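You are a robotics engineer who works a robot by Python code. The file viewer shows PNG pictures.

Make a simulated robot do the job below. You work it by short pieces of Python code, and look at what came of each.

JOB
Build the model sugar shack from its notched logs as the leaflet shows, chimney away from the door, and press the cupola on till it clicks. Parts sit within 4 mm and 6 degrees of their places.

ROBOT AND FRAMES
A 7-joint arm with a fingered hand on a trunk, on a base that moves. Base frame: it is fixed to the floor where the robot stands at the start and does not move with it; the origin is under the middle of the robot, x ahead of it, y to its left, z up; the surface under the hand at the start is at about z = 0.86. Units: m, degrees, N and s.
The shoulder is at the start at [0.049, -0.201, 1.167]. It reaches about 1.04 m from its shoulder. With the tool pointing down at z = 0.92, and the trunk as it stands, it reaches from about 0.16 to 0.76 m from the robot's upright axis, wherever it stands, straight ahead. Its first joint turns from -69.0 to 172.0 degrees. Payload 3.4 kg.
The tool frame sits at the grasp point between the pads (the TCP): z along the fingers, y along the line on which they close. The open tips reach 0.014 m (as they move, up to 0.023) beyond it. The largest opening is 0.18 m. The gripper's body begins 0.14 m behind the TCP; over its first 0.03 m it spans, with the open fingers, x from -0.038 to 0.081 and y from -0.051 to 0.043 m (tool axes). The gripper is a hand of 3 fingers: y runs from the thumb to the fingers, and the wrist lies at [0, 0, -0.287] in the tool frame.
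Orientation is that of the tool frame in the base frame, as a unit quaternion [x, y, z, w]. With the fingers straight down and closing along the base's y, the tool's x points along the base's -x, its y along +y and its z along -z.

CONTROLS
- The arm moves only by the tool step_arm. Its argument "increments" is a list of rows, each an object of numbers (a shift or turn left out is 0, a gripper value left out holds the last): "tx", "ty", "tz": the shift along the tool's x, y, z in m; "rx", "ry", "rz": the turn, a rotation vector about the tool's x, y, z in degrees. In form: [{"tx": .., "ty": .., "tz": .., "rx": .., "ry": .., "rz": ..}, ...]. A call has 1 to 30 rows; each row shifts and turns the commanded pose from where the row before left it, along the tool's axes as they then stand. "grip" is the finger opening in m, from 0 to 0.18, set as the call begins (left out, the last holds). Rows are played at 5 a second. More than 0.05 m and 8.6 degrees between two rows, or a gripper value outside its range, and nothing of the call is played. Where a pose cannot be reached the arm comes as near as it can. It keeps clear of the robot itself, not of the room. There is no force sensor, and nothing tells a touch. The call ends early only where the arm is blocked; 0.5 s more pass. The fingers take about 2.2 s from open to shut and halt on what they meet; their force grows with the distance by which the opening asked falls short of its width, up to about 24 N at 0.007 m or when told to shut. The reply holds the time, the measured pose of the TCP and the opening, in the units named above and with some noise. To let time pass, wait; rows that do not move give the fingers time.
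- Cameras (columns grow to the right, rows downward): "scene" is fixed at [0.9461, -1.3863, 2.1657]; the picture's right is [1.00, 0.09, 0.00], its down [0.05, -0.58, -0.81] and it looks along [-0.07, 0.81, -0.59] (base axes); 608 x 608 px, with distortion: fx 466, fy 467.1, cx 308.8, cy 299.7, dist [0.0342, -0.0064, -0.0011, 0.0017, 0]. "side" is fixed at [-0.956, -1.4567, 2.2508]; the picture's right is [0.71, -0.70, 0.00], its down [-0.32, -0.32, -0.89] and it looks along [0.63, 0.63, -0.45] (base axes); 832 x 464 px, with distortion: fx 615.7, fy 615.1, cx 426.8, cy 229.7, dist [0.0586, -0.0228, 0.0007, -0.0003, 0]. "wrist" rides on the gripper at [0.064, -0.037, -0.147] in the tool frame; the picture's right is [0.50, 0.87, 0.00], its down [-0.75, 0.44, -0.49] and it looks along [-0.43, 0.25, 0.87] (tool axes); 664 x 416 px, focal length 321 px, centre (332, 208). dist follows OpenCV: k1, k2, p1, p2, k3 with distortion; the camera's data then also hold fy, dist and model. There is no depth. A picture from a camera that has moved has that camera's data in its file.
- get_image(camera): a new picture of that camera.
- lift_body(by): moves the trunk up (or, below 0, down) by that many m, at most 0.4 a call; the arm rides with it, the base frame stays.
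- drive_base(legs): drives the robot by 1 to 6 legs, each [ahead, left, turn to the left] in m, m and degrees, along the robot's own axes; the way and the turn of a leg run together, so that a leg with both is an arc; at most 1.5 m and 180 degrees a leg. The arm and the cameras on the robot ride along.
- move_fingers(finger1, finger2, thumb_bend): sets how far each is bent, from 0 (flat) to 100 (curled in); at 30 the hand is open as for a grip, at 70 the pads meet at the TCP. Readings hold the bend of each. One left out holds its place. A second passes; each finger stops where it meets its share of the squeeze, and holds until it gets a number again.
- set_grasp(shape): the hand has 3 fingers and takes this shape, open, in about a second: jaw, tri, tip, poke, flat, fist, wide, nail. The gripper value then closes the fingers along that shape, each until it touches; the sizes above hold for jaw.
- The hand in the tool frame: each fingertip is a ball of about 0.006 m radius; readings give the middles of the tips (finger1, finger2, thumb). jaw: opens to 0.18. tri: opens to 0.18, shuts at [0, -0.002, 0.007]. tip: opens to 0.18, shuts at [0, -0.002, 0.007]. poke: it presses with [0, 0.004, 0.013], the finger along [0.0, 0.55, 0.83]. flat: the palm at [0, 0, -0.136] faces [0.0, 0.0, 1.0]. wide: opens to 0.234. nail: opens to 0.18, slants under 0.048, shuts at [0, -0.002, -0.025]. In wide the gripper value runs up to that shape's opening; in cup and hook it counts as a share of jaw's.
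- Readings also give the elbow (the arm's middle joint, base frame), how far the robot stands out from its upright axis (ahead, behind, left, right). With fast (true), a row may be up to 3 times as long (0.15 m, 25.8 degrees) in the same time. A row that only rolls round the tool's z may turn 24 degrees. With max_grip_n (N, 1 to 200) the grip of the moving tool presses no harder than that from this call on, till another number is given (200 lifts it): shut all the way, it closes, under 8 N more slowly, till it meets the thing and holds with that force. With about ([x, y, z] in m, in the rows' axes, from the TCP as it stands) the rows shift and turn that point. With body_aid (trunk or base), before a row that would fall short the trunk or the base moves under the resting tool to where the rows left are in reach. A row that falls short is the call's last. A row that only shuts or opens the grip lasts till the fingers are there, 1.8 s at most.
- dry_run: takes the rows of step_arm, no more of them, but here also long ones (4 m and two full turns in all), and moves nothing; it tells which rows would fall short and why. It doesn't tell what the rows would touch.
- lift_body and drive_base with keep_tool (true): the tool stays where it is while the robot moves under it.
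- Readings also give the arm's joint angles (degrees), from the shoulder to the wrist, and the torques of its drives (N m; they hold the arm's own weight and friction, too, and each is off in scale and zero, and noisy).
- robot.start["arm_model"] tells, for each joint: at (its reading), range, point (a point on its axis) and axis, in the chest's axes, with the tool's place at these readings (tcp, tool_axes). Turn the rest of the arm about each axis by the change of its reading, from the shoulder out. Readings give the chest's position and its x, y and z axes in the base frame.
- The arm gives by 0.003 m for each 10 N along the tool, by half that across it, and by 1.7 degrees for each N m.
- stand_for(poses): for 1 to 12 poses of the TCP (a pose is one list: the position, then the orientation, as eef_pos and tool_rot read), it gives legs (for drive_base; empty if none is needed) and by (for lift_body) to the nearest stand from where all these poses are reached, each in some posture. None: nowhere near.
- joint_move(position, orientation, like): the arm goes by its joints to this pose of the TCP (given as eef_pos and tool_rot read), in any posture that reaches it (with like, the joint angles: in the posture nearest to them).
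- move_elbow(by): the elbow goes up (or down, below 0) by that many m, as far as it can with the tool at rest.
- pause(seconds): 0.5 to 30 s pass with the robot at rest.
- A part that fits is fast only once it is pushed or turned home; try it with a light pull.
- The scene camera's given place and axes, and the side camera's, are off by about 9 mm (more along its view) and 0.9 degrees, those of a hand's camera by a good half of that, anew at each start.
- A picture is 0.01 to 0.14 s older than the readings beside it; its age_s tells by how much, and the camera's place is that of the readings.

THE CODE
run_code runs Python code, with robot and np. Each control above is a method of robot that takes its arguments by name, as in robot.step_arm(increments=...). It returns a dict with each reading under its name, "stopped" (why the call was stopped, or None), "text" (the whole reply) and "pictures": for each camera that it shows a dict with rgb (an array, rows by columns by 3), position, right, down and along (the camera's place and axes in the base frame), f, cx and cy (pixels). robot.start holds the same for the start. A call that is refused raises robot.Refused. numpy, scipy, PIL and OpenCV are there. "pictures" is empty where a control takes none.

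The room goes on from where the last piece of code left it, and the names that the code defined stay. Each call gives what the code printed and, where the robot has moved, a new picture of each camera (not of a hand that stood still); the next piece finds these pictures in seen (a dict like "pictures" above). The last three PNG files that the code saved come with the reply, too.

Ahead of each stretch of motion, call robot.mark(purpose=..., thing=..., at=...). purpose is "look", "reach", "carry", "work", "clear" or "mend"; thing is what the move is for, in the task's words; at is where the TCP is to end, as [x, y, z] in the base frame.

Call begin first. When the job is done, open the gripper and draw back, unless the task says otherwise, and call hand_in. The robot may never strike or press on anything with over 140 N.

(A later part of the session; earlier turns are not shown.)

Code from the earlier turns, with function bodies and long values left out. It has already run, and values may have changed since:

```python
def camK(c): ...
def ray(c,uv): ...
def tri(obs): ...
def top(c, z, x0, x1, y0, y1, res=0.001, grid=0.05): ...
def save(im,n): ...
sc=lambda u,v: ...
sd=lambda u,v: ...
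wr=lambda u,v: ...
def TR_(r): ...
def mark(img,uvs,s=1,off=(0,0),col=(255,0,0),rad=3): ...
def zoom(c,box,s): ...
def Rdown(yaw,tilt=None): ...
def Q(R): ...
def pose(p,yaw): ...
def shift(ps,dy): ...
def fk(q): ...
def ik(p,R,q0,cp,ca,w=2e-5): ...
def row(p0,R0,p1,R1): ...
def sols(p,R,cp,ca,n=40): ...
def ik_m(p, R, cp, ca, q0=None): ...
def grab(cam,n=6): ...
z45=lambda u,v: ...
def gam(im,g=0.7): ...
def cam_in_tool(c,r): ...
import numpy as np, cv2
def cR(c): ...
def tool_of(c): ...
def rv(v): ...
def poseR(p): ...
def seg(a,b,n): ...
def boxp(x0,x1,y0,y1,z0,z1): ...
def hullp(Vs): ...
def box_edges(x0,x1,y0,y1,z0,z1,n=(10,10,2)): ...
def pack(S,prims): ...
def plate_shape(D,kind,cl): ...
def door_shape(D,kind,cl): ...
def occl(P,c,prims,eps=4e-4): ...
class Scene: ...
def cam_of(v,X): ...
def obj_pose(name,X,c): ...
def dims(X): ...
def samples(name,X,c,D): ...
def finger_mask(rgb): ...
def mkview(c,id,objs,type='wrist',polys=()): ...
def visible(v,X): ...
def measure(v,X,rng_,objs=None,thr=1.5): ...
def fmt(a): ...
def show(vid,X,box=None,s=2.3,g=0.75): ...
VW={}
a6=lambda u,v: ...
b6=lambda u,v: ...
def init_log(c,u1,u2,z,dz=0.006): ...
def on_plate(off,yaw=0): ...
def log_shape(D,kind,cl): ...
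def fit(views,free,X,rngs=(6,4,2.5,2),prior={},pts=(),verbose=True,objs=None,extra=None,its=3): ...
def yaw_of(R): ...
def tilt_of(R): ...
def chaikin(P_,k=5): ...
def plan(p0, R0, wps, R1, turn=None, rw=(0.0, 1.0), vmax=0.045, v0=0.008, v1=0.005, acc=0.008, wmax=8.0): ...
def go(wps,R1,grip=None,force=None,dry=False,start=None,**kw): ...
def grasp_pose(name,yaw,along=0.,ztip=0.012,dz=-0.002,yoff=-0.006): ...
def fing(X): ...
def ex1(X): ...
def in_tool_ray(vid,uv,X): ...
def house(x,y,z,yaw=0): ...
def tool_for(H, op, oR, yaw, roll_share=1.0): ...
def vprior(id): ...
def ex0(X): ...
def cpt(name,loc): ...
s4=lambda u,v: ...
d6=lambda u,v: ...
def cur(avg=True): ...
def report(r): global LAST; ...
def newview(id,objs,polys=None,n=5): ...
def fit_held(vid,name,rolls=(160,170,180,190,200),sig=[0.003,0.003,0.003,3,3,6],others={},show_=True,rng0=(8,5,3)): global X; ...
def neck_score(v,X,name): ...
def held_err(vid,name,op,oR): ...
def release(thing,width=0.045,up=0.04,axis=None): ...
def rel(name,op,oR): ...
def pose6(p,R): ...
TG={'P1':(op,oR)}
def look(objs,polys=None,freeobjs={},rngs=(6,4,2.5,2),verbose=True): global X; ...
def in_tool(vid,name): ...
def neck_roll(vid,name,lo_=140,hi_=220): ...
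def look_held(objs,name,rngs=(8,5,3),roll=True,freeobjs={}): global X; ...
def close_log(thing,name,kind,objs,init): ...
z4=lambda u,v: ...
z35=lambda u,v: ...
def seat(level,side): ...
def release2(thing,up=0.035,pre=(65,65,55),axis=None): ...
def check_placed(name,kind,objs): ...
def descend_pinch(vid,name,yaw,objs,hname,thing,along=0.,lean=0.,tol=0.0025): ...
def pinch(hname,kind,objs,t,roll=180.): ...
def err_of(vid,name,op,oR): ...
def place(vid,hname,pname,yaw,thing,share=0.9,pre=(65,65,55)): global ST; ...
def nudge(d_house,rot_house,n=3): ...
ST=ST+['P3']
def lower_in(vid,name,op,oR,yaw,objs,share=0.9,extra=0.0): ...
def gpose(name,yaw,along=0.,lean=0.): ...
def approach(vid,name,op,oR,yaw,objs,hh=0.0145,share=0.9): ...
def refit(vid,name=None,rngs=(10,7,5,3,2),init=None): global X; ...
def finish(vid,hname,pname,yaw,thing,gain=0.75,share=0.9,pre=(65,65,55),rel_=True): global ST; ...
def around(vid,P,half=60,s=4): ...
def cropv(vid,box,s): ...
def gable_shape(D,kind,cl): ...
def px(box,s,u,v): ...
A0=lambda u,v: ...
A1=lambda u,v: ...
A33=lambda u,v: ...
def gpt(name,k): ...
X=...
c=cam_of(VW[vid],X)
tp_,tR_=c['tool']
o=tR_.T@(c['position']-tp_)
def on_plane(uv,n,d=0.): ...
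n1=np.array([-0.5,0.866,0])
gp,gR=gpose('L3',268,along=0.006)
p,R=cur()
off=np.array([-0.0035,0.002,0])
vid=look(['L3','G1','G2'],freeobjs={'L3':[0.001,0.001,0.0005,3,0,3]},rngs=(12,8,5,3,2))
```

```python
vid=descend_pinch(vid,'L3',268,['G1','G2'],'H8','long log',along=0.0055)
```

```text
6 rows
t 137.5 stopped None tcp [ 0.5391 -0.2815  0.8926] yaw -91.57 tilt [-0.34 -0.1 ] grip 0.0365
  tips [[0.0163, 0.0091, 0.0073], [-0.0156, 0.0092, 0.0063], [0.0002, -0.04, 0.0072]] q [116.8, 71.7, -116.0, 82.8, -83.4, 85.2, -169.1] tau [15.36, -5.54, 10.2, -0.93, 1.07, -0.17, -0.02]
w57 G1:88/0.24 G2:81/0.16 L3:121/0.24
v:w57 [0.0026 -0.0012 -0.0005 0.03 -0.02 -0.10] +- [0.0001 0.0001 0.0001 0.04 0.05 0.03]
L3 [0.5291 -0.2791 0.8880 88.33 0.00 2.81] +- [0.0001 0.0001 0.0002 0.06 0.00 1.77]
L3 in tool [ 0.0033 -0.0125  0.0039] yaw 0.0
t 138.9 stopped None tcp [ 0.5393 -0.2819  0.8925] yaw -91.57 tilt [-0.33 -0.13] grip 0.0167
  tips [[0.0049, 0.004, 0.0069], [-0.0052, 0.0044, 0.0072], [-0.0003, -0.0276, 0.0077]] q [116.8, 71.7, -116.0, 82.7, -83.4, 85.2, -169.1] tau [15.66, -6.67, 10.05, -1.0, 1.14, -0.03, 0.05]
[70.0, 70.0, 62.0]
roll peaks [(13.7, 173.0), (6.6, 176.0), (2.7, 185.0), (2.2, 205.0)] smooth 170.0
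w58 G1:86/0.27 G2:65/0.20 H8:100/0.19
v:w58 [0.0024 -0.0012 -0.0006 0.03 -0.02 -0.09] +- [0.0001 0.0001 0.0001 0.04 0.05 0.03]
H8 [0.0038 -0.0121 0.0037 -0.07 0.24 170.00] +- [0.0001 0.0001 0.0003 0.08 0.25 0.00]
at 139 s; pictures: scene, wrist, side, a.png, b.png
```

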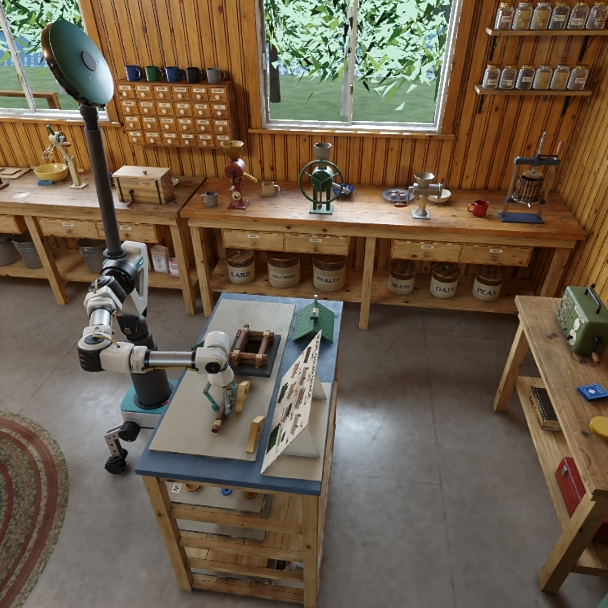

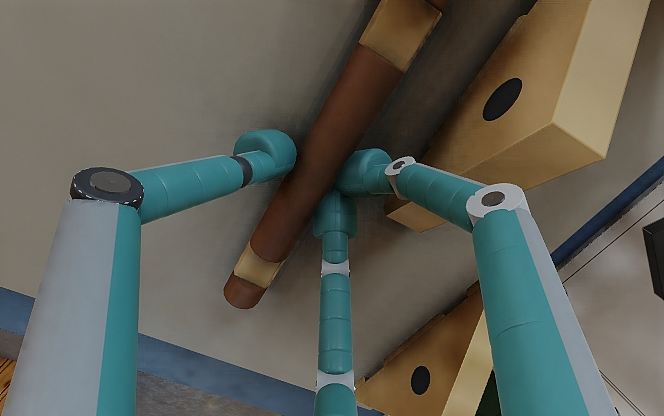

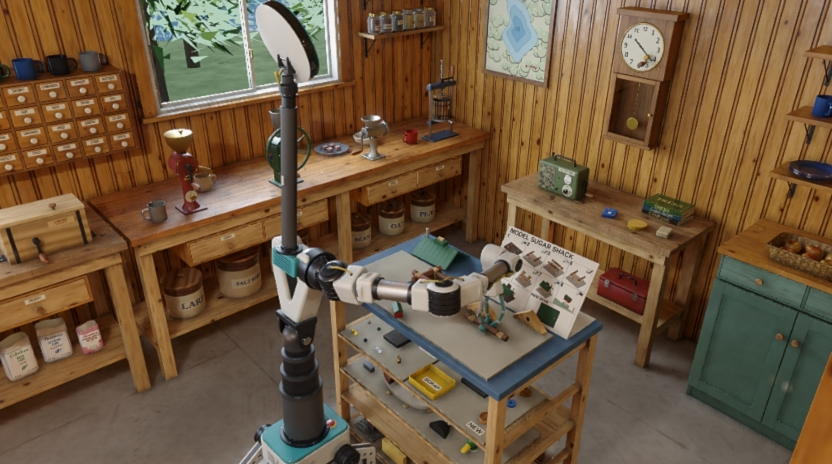

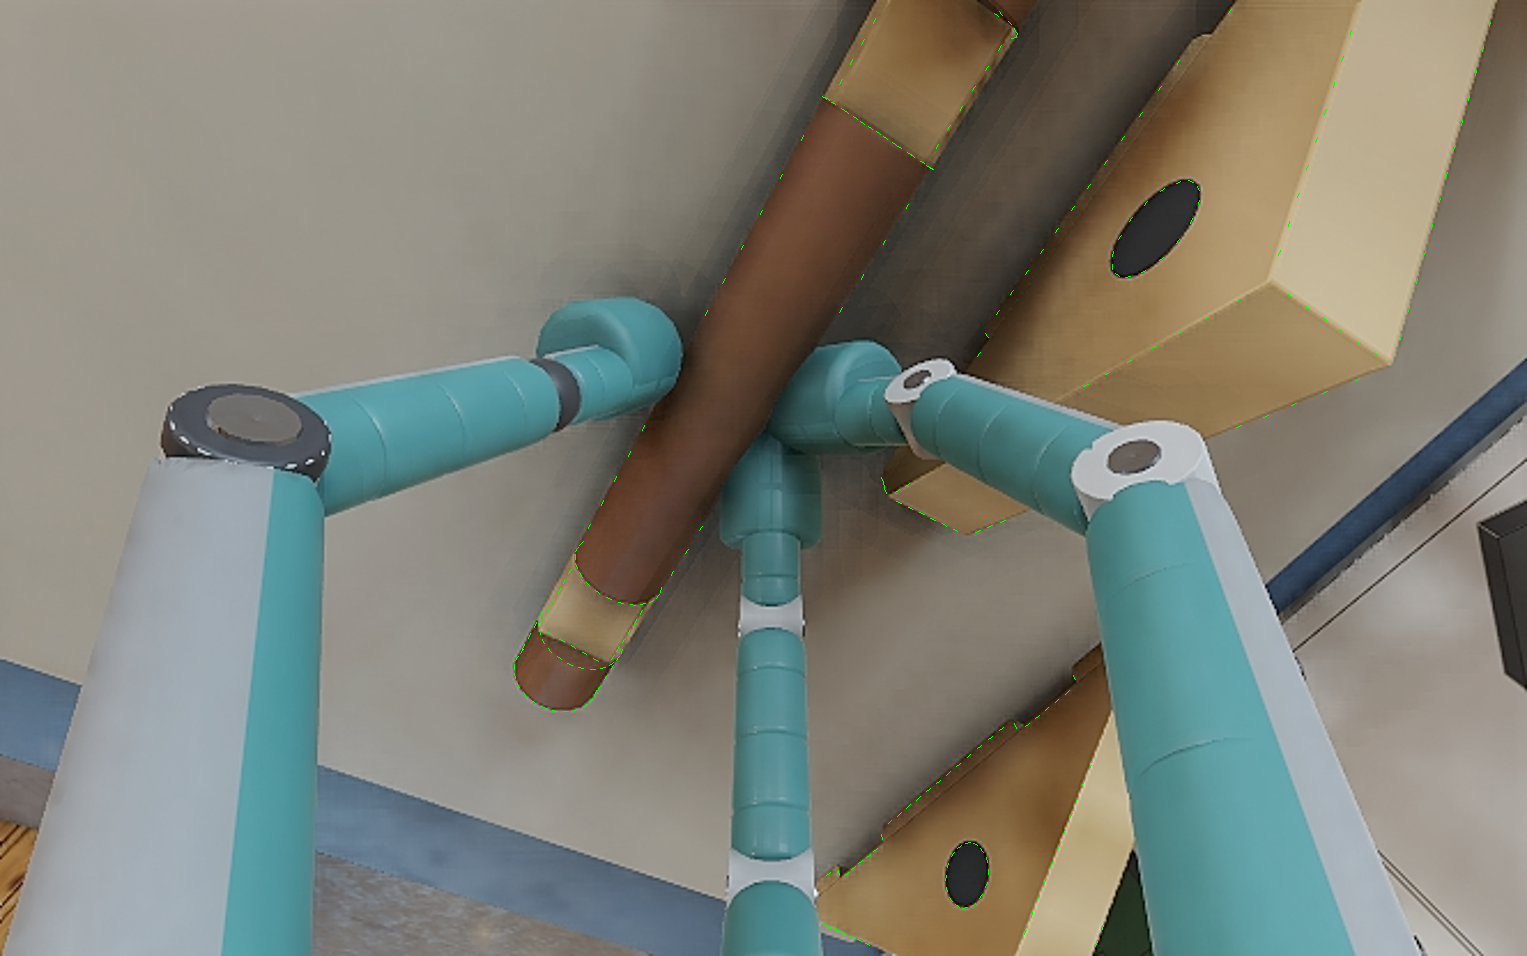

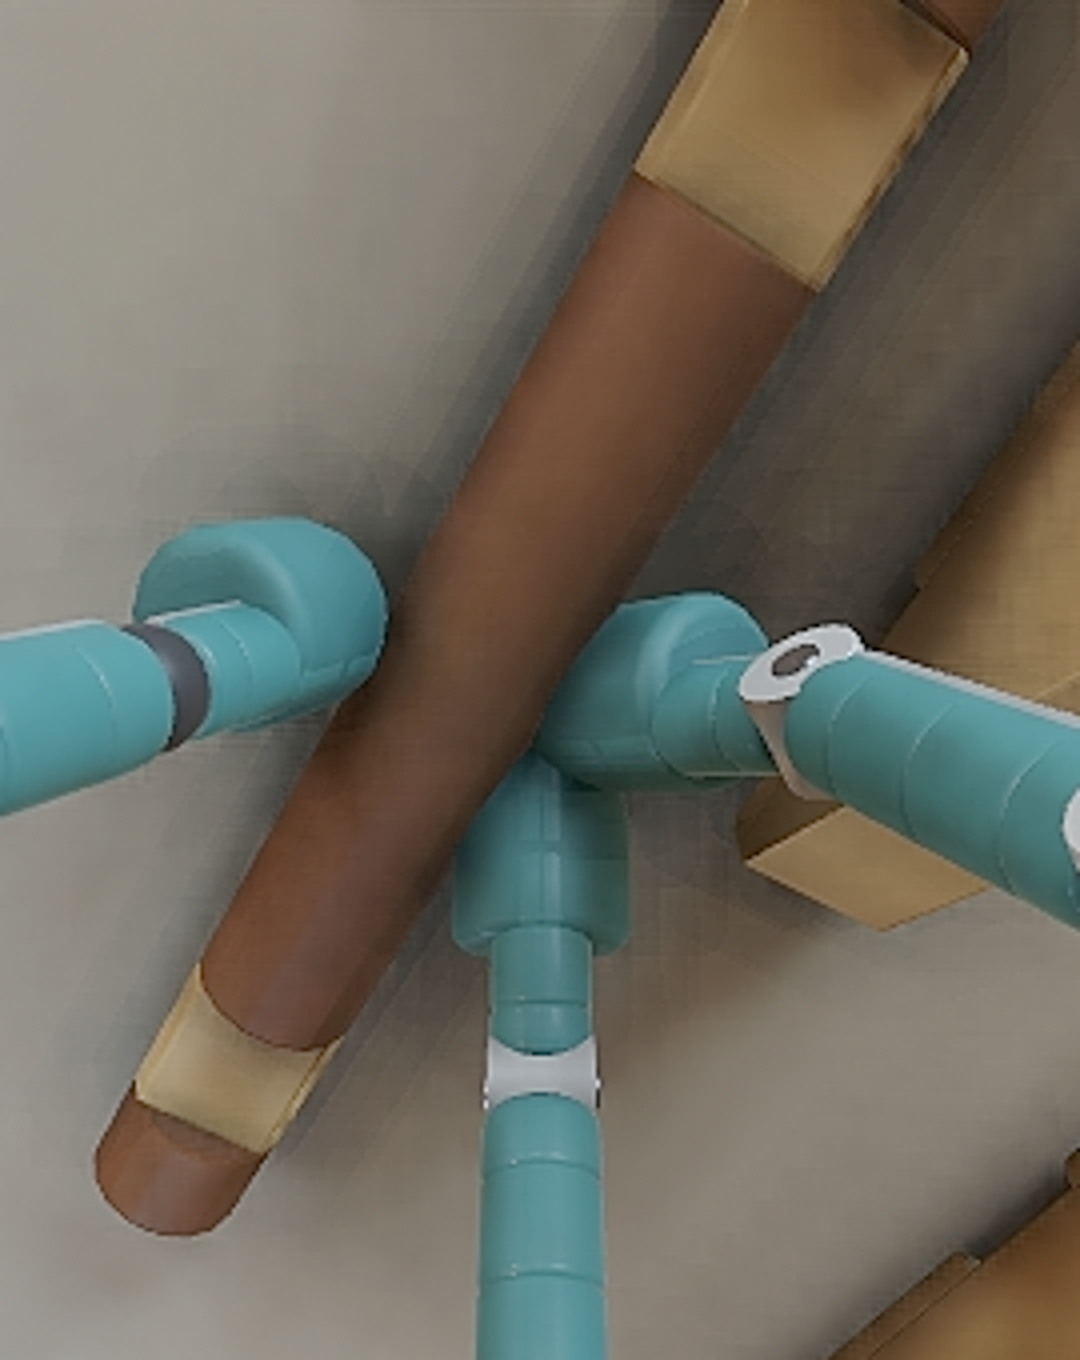

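```python
X['H8'][5]=178.5
TG['P8']=seat(4,-1); op,oR=TG['P8']; tp,tR=tool_for(X['H8'],op,oR,268,0.9); p,R=cur(); print(p,tp,yaw_of(tR),tilt_of(tR))
robot.mark(purpose='carry',thing='long log',at=tp.tolist())
off=np.array([-0.002,0,0])
r=go([p+[-0.004,0,0.06],[p[0]+0.005,p[1]+0.03,1.005],[tp[0]-0.025,tp[1]-0.07,1.02],tp+off+[0,0.0,0.06],tp+off+[0,0.0,0.027]],tR,rw=(0.15,0.8),v0=0.004,v1=0.005,acc=0.005)
vid=look_held(ST,'H8',rngs=(12,8,5,3),roll=False); held_err(vid,'H8',op,oR); save(show(vid,X),'a.png')
```

```text
[ 0.53932772 -0.28185712  0.89247111] [0.63461079 0.01611259 0.94788457] -91.68124929952339 [-0.2   1.36]
17 rows
t 142.8 stopped None tcp [0.6316 0.0133 0.9781] yaw -91.56 tilt [-0.13  1.28] grip 0.0164
  tips [[0.005, 0.0035, 0.0075], [-0.0045, 0.0037, 0.0068], [0.0006, -0.0278, 0.0084]] q [116.8, 36.1, -110.5, 73.7, -71.2, 88.8, -144.3] tau [23.68, -1.92, 9.66, -2.1, 1.13, -0.17, 0.09]
w59 F:2/1.23 B:13/0.87 plate:24/0.93 P1:6/0.35 P2:14/0.30 P3:13/1.55 P4:18/0.24 P5:28/1.01 P6:40/0.21 P7:29/0.11 H8:98/0.24
v:w59 [0.0022 0.0010 -0.0001 0.02 0.05 -0.02] +- [0.0001 0.0001 0.0002 0.06 0.05 0.04]
H8 [0.0043 -0.0128 0.0029 0.17 -0.29 178.50] +- [0.0001 0.0001 0.0004 0.08 0.25 0.00]
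off (house along, across, up) mm [-1.4  1.2 31.2] rot (own x,y,z) deg [-0.2  0.4 -0.1]
at 143 s; pictures: scene, wrist, side, a.png
```

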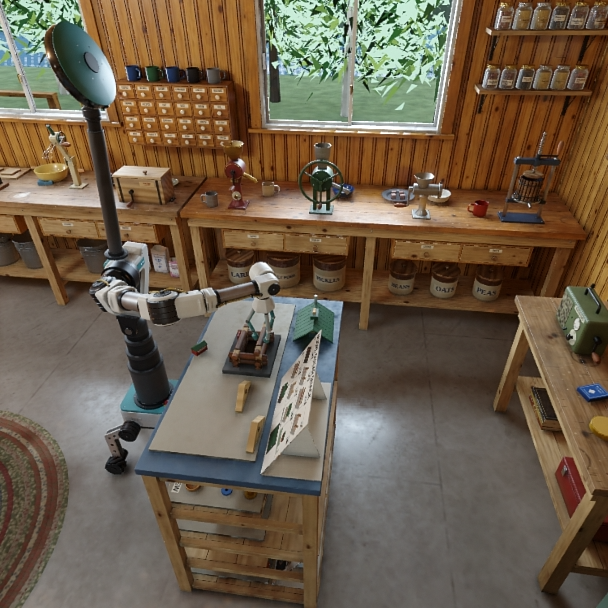

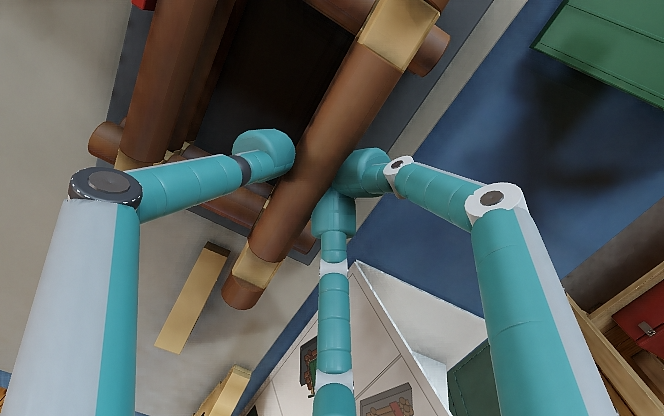

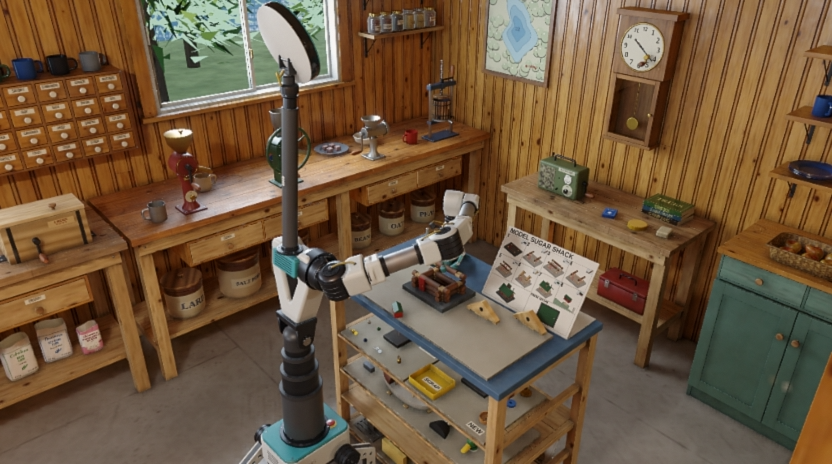

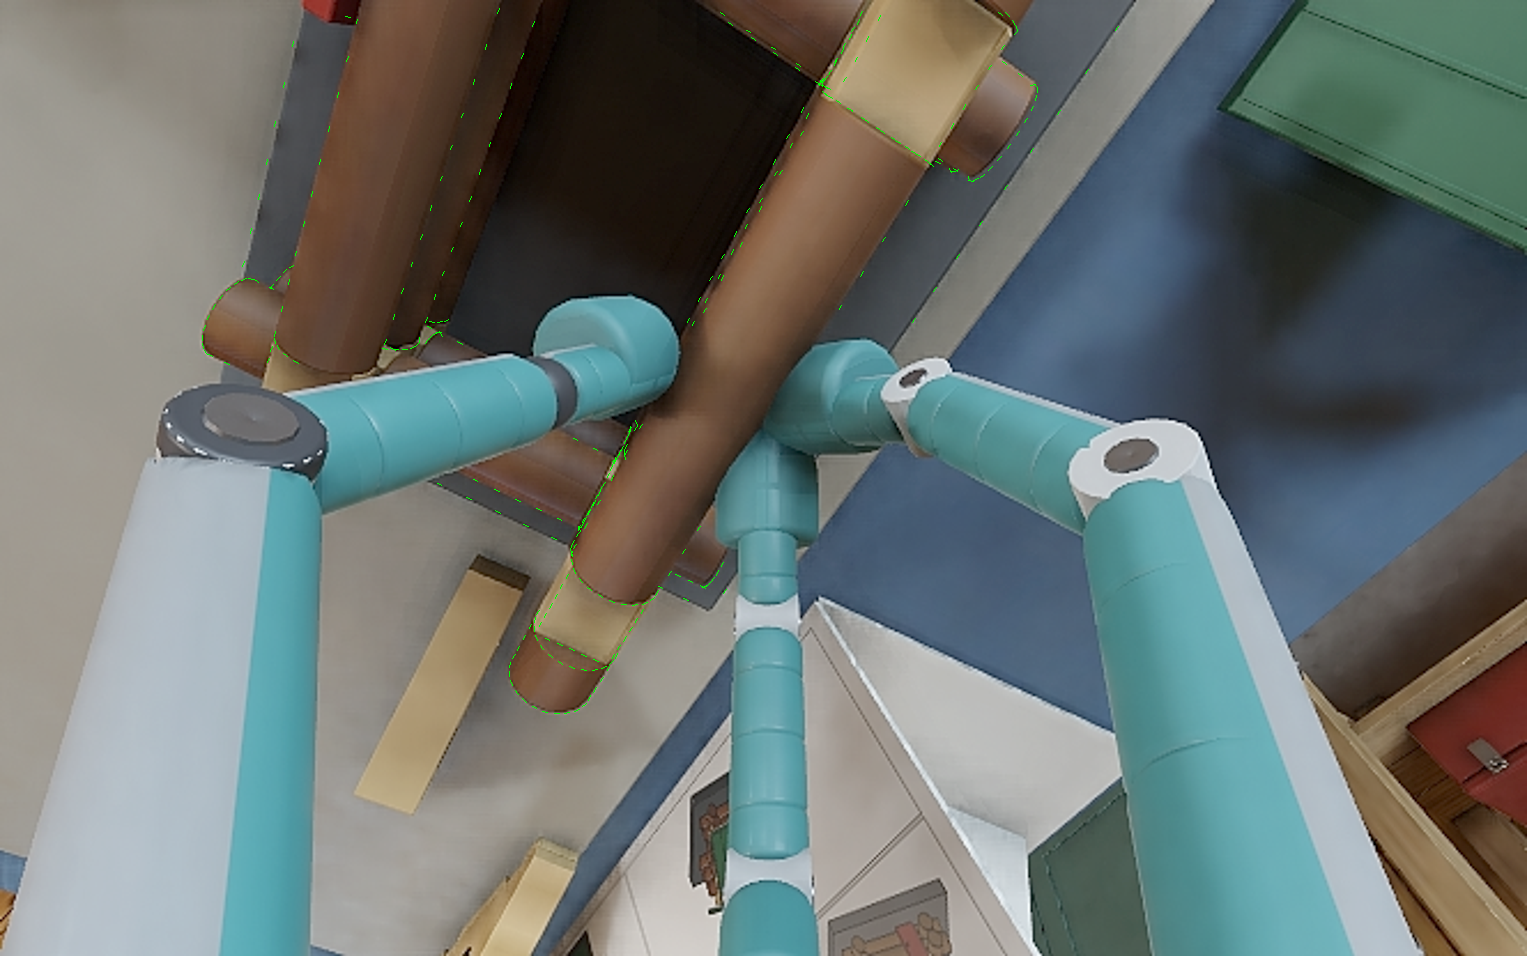

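```python
def approach(vid,name,op,oR,yaw,objs,hh=0.0155,gain=0.8,share=0.9):
    cp,cRr=held_err(vid,name,op,oR); tp,tR=tool_for(X[name],op,oR,yaw,share)
    c=cam_of(VW[vid],X); hp,_=obj_pose(name,X,c); d=op-hp; d[:2]*=gain; h=-d[2]
    dy=(yaw_of(tR)-yaw_of(cRr)+180)%360-180; R1=rv([0,0,dy*gain])@cRr
    r=go([cp+[d[0],d[1],-(h-hh)*0.6],cp+[d[0],d[1],-(h-hh)]],R1,start=(cp,cRr),rw=(0,0.8),vmax=0.006,v0=0.004,v1=0.003,acc=0.001)
    vid=look_held(objs,name,rngs=(10,7,5,3),roll=False); held_err(vid,name,op,oR); return vid
vid=approach(vid,'H8',op,oR,268,ST); save(show(vid,X),'a.png')
```

```text
off (house along, across, up) mm [-1.4  1.2 31.2] rot (own x,y,z) deg [-0.2  0.4 -0.1]
4 rows
t 143.9 stopped None tcp [0.6336 0.0169 0.9632] yaw -91.49 tilt [-0.03  1.23] grip 0.0164
  tips [[0.005, 0.0035, 0.0075], [-0.0045, 0.0037, 0.0068], [0.0006, -0.0278, 0.0084]] q [115.4, 36.0, -110.6, 74.1, -72.0, 87.4, -143.8] tau [23.92, -1.75, 9.49, -2.01, 1.09, -0.15, 0.12]
w60 F:3/1.08 B:14/0.84 plate:23/0.60 P1:6/0.20 P2:10/0.20 P3:9/1.63 P4:12/0.11 P5:29/1.43 P6:50/0.22 P7:22/0.25 H8:99/0.23
v:w60 [0.0018 -0.0012 -0.0013 0.00 0.03 -0.01] +- [0.0001 0.0001 0.0001 0.06 0.06 0.04]
H8 [0.0043 -0.0127 0.0029 0.22 -0.32 178.50] +- [0.0001 0.0001 0.0004 0.08 0.27 0.00]
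off (house along, across, up) mm [ 0.9  0.1 15.1] rot (own x,y,z) deg [-0.2  0.4 -0.1]
at 144 s; pictures: scene, wrist, side, a.png
```

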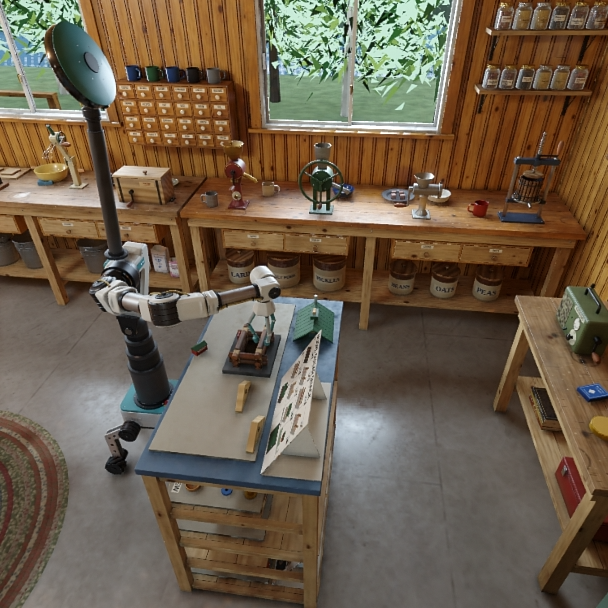

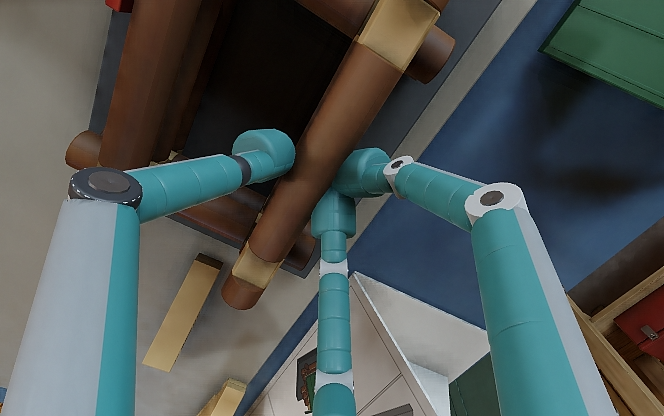

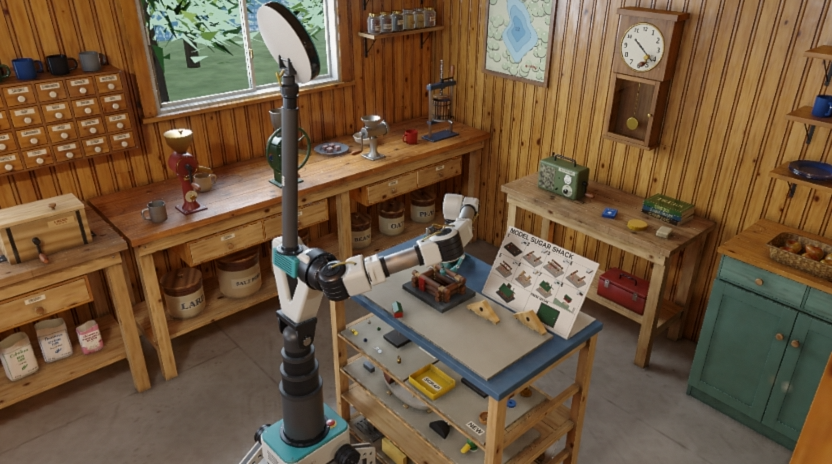

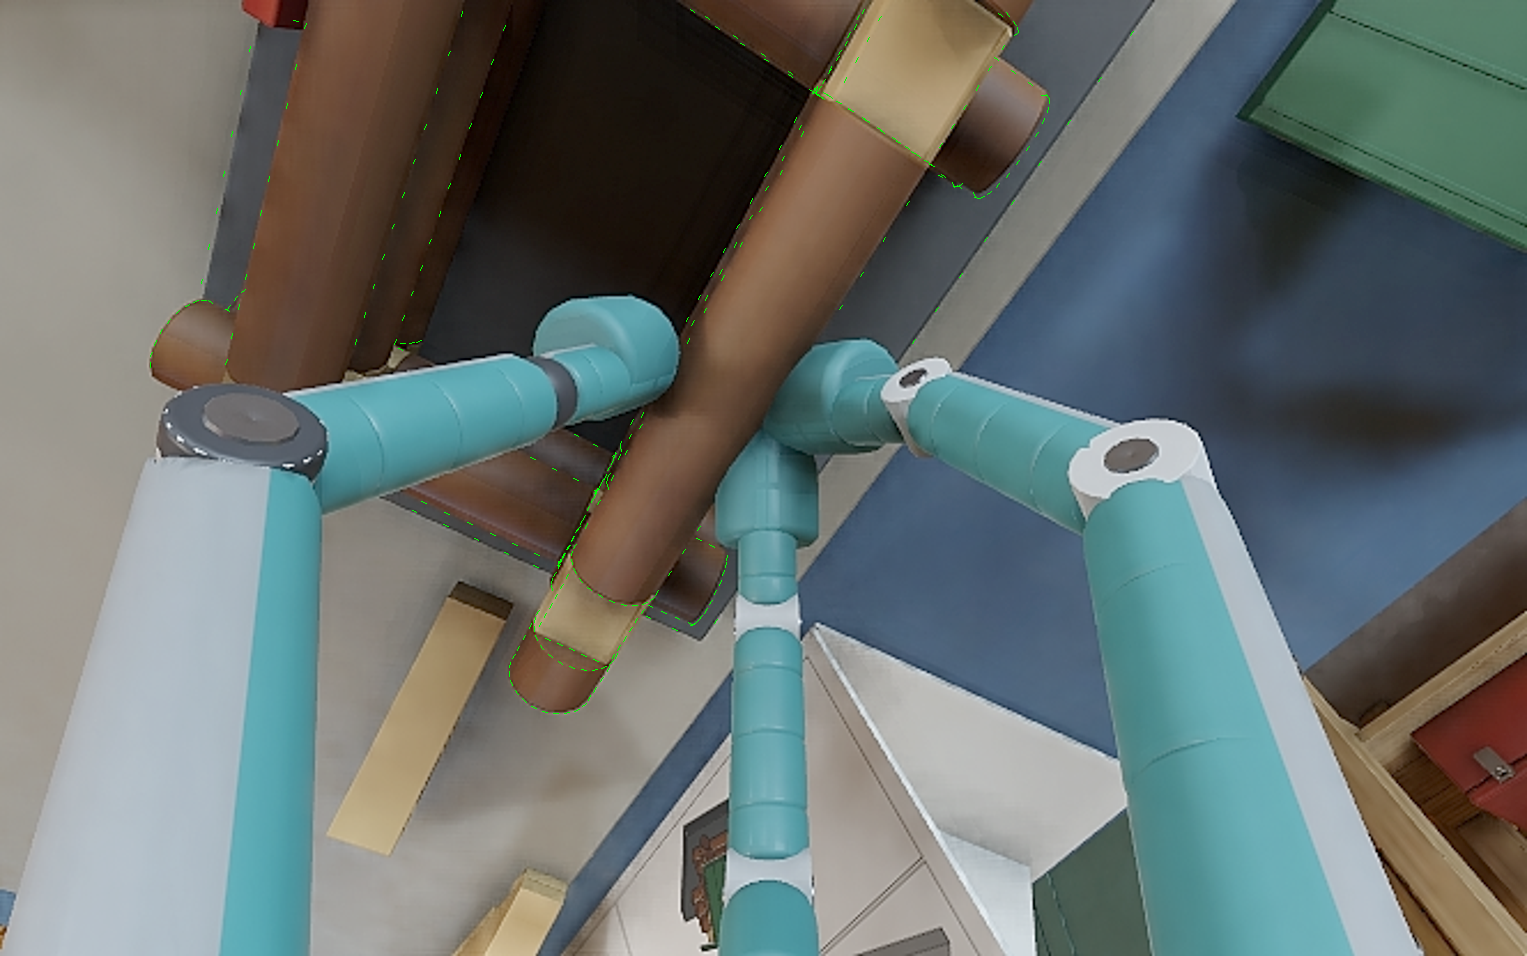

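```python
vid=finish(vid,'H8','P8',268,'long log',gain=0.6)
```

```text
off (house along, across, up) mm [ 0.9  0.1 15.1] rot (own x,y,z) deg [-0.2  0.4 -0.1]
5 rows
t 144.9 stopped None tcp [0.6343 0.0159 0.9487] yaw -91.54 tilt [0.04 1.25] grip 0.0164
  tips [[0.005, 0.0035, 0.0075], [-0.0045, 0.0037, 0.0068], [0.0002, -0.0281, 0.0078]] q [113.9, 35.9, -111.4, 74.0, -72.4, 85.6, -143.9] tau [22.34, -1.63, 8.85, -1.55, 1.1, -0.12, 0.11]
w61 B:13/0.17 plate:20/0.44 P1:6/0.28 P2:10/0.48 P3:9/1.30 P4:10/1.32 P5:32/1.01 P6:53/0.16 P7:19/0.77 H8:97/0.23
v:w61 [0.0013 0.0002 -0.0007 0.02 0.00 -0.05] +- [0.0001 0.0001 0.0001 0.06 0.05 0.03]
H8 [0.0043 -0.0129 0.0032 -0.04 -0.03 178.50] +- [0.0001 0.0001 0.0004 0.08 0.25 0.00]
off (house along, across, up) mm [ 0.7 -0.1  1. ] rot (own x,y,z) deg [-0.2  0.   0.1]
t 147.1 stopped None tcp [0.6343 0.0172 0.9814] yaw -91.52 tilt [-0.05  1.23] grip 0.0364
  tips [[0.0148, 0.0092, 0.0069], [-0.0149, 0.0092, 0.0075], [-0.0004, -0.0401, 0.0067]] q [115.9, 35.5, -110.0, 72.8, -71.5, 88.9, -144.4] tau [24.49, -2.72, 9.69, -2.66, 1.22, -0.03, 0.02]
w62 B:13/0.86 plate:27/0.86 P1:10/0.10 P2:13/0.25 P3:4/1.01 P4:11/0.11 P5:37/0.79 P6:49/0.18 P7:24/0.22 P8:100/0.20
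v:w62 [0.0017 -0.0003 -0.0016 0.01 0.03 -0.08] +- [0.0001 0.0001 0.0002 0.06 0.05 0.04]
P8 [0.6219 0.0207 0.9449 88.48 -0.15 0.35] +- [0.0001 0.0001 0.0005 0.08 0.35 1.37]
P8 off mm [0.5 0.7 0.4] rot deg [ 0.3 -0.1  0.1]
at 147 s; pictures: scene, wrist, side, a.png, b.png
```

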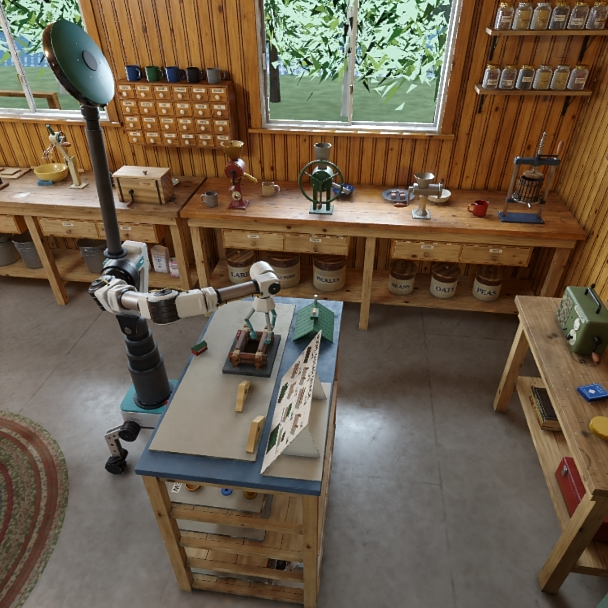

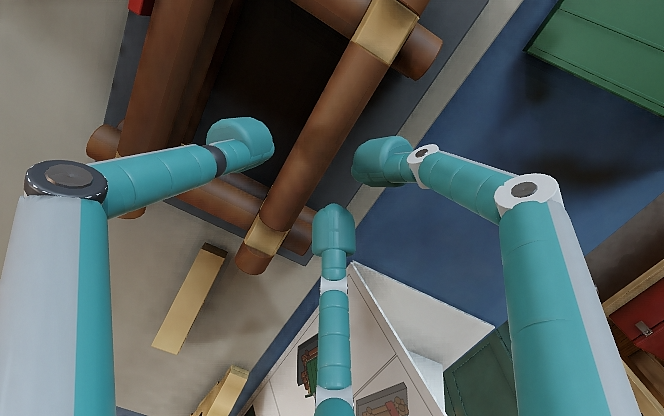

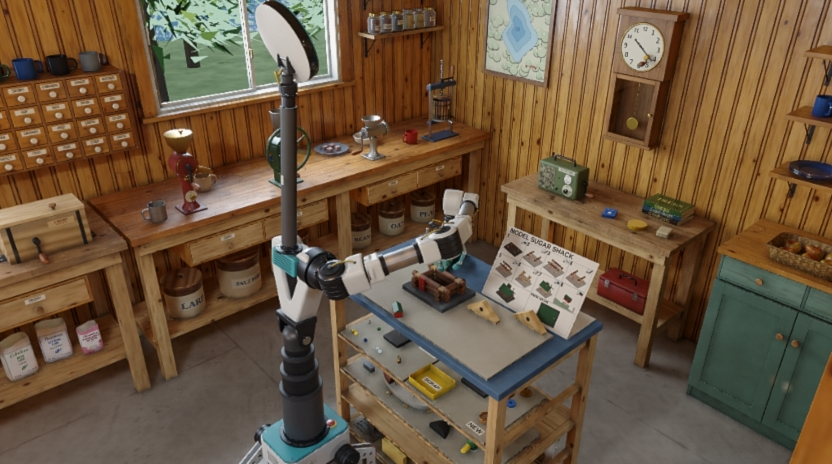

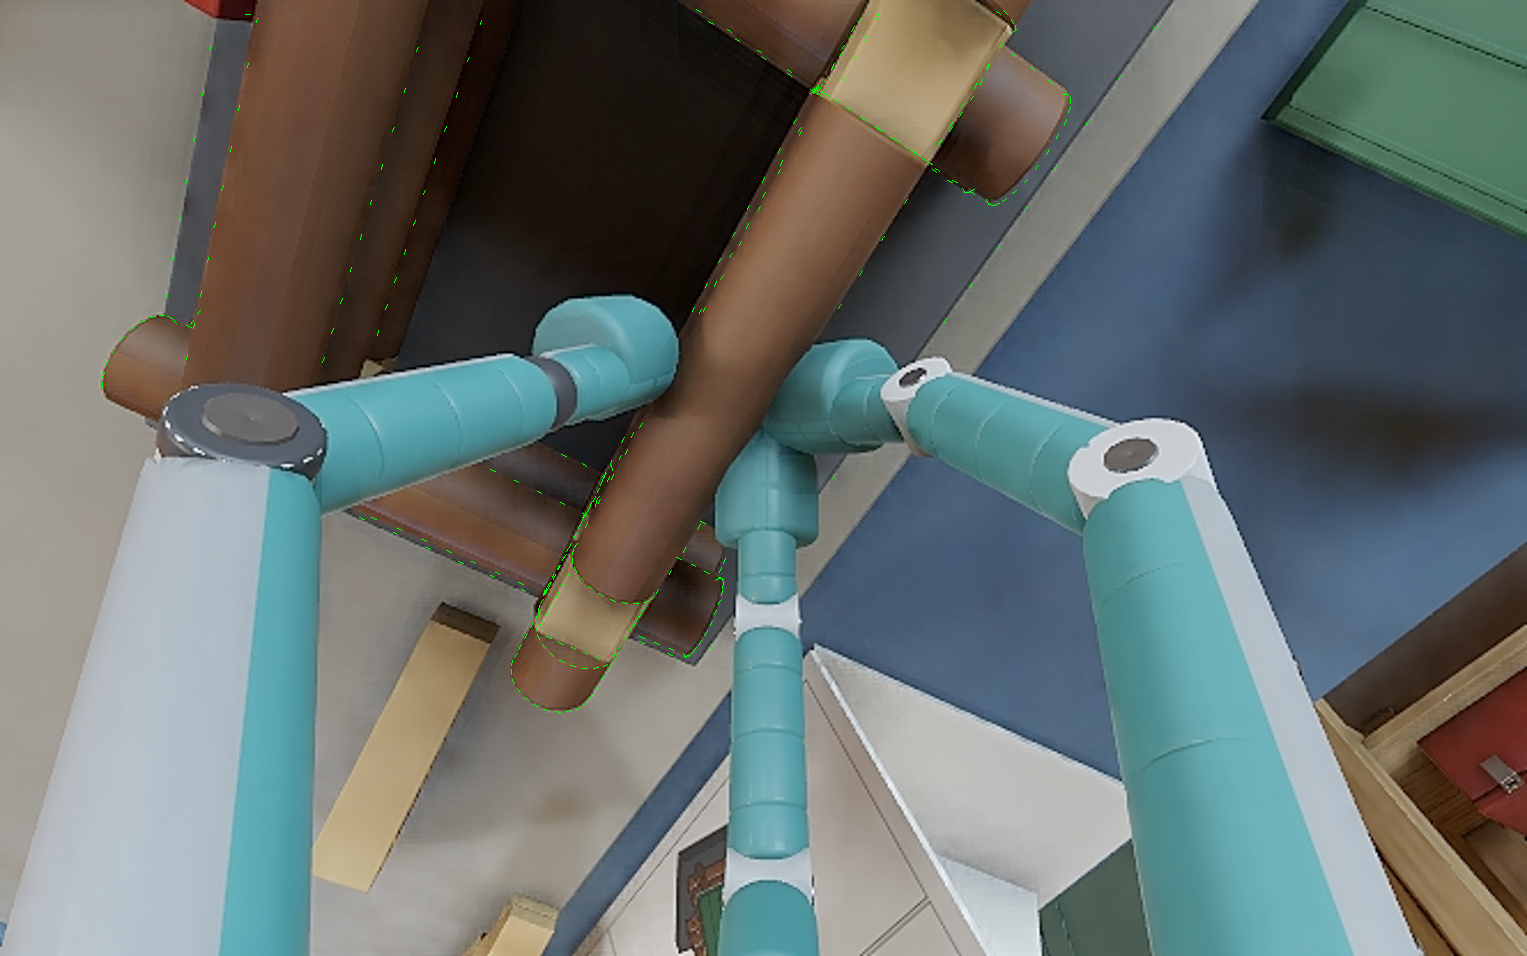

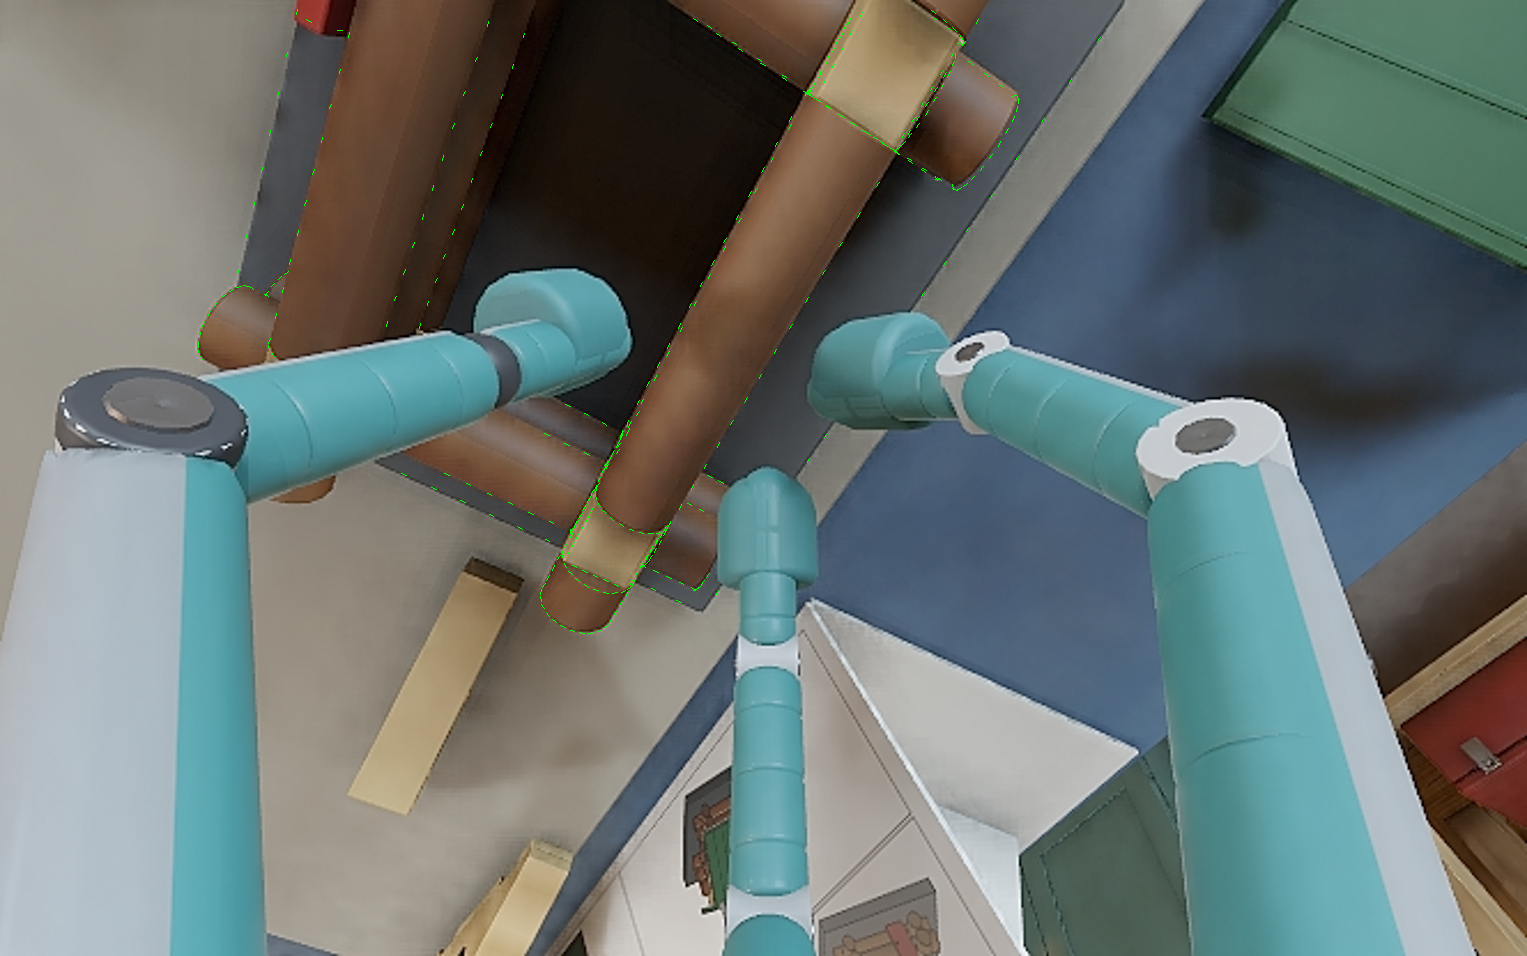

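```python
GZ=0.034
def gpose_g(name,yaw):
    o=X[name]; y=o[3]+180*round((yaw-o[3])/180); R=Rdown(y)
    return o[:3]-R@[0,-0.0127,0.007+GZ],R
gp,gR=gpose_g('G1',268); p,R=cur(); off=np.array([-0.002,0.0015,0])
robot.mark(purpose='reach',thing='gable',at=gp.tolist())
r=go([p+[-0.003,-0.015,0.02],[0.615,-0.1,1.005],gp+off+[0,0.008,0.06],gp+off+[0,0,0.033]],gR,rw=(0.03,0.88),v0=0.012,v1=0.006,acc=0.005)
vid=look(['G1','G2','plate'],freeobjs={'G1':[0.001,0.001,0.0003,1,0,0]},rngs=(12,8,5,3,2)); in_tool(vid,'G1'); save(show(vid,X),'a.png')
```

```text
12 rows
t 150.0 stopped None tcp [ 0.5985 -0.2122  0.9616] yaw -90.47 tilt [0.2  0.07] grip 0.0364
  tips [[0.0148, 0.0092, 0.0069], [-0.0149, 0.0092, 0.0075], [-0.0004, -0.0401, 0.0067]] q [119.3, 59.2, -113.3, 75.1, -78.0, 90.5, -166.0] tau [19.41, -5.21, 9.93, -1.25, 1.03, -0.17, 0.08]
w63 G1:105/0.18 G2:69/0.18 plate:8/1.17
v:w63 [0.0027 -0.0005 0.0009 0.01 -0.03 0.02] +- [0.0002 0.0002 0.0003 0.05 0.05 0.05]
G1 [0.5878 -0.2111 0.8883 89.74 0.00 0.00] +- [0.0002 0.0003 0.0003 0.09 0.00 0.00]
G1 in tool [ 0.001  -0.0132  0.0736] yaw -0.2
at 150 s; pictures: scene, wrist, side, a.png
```

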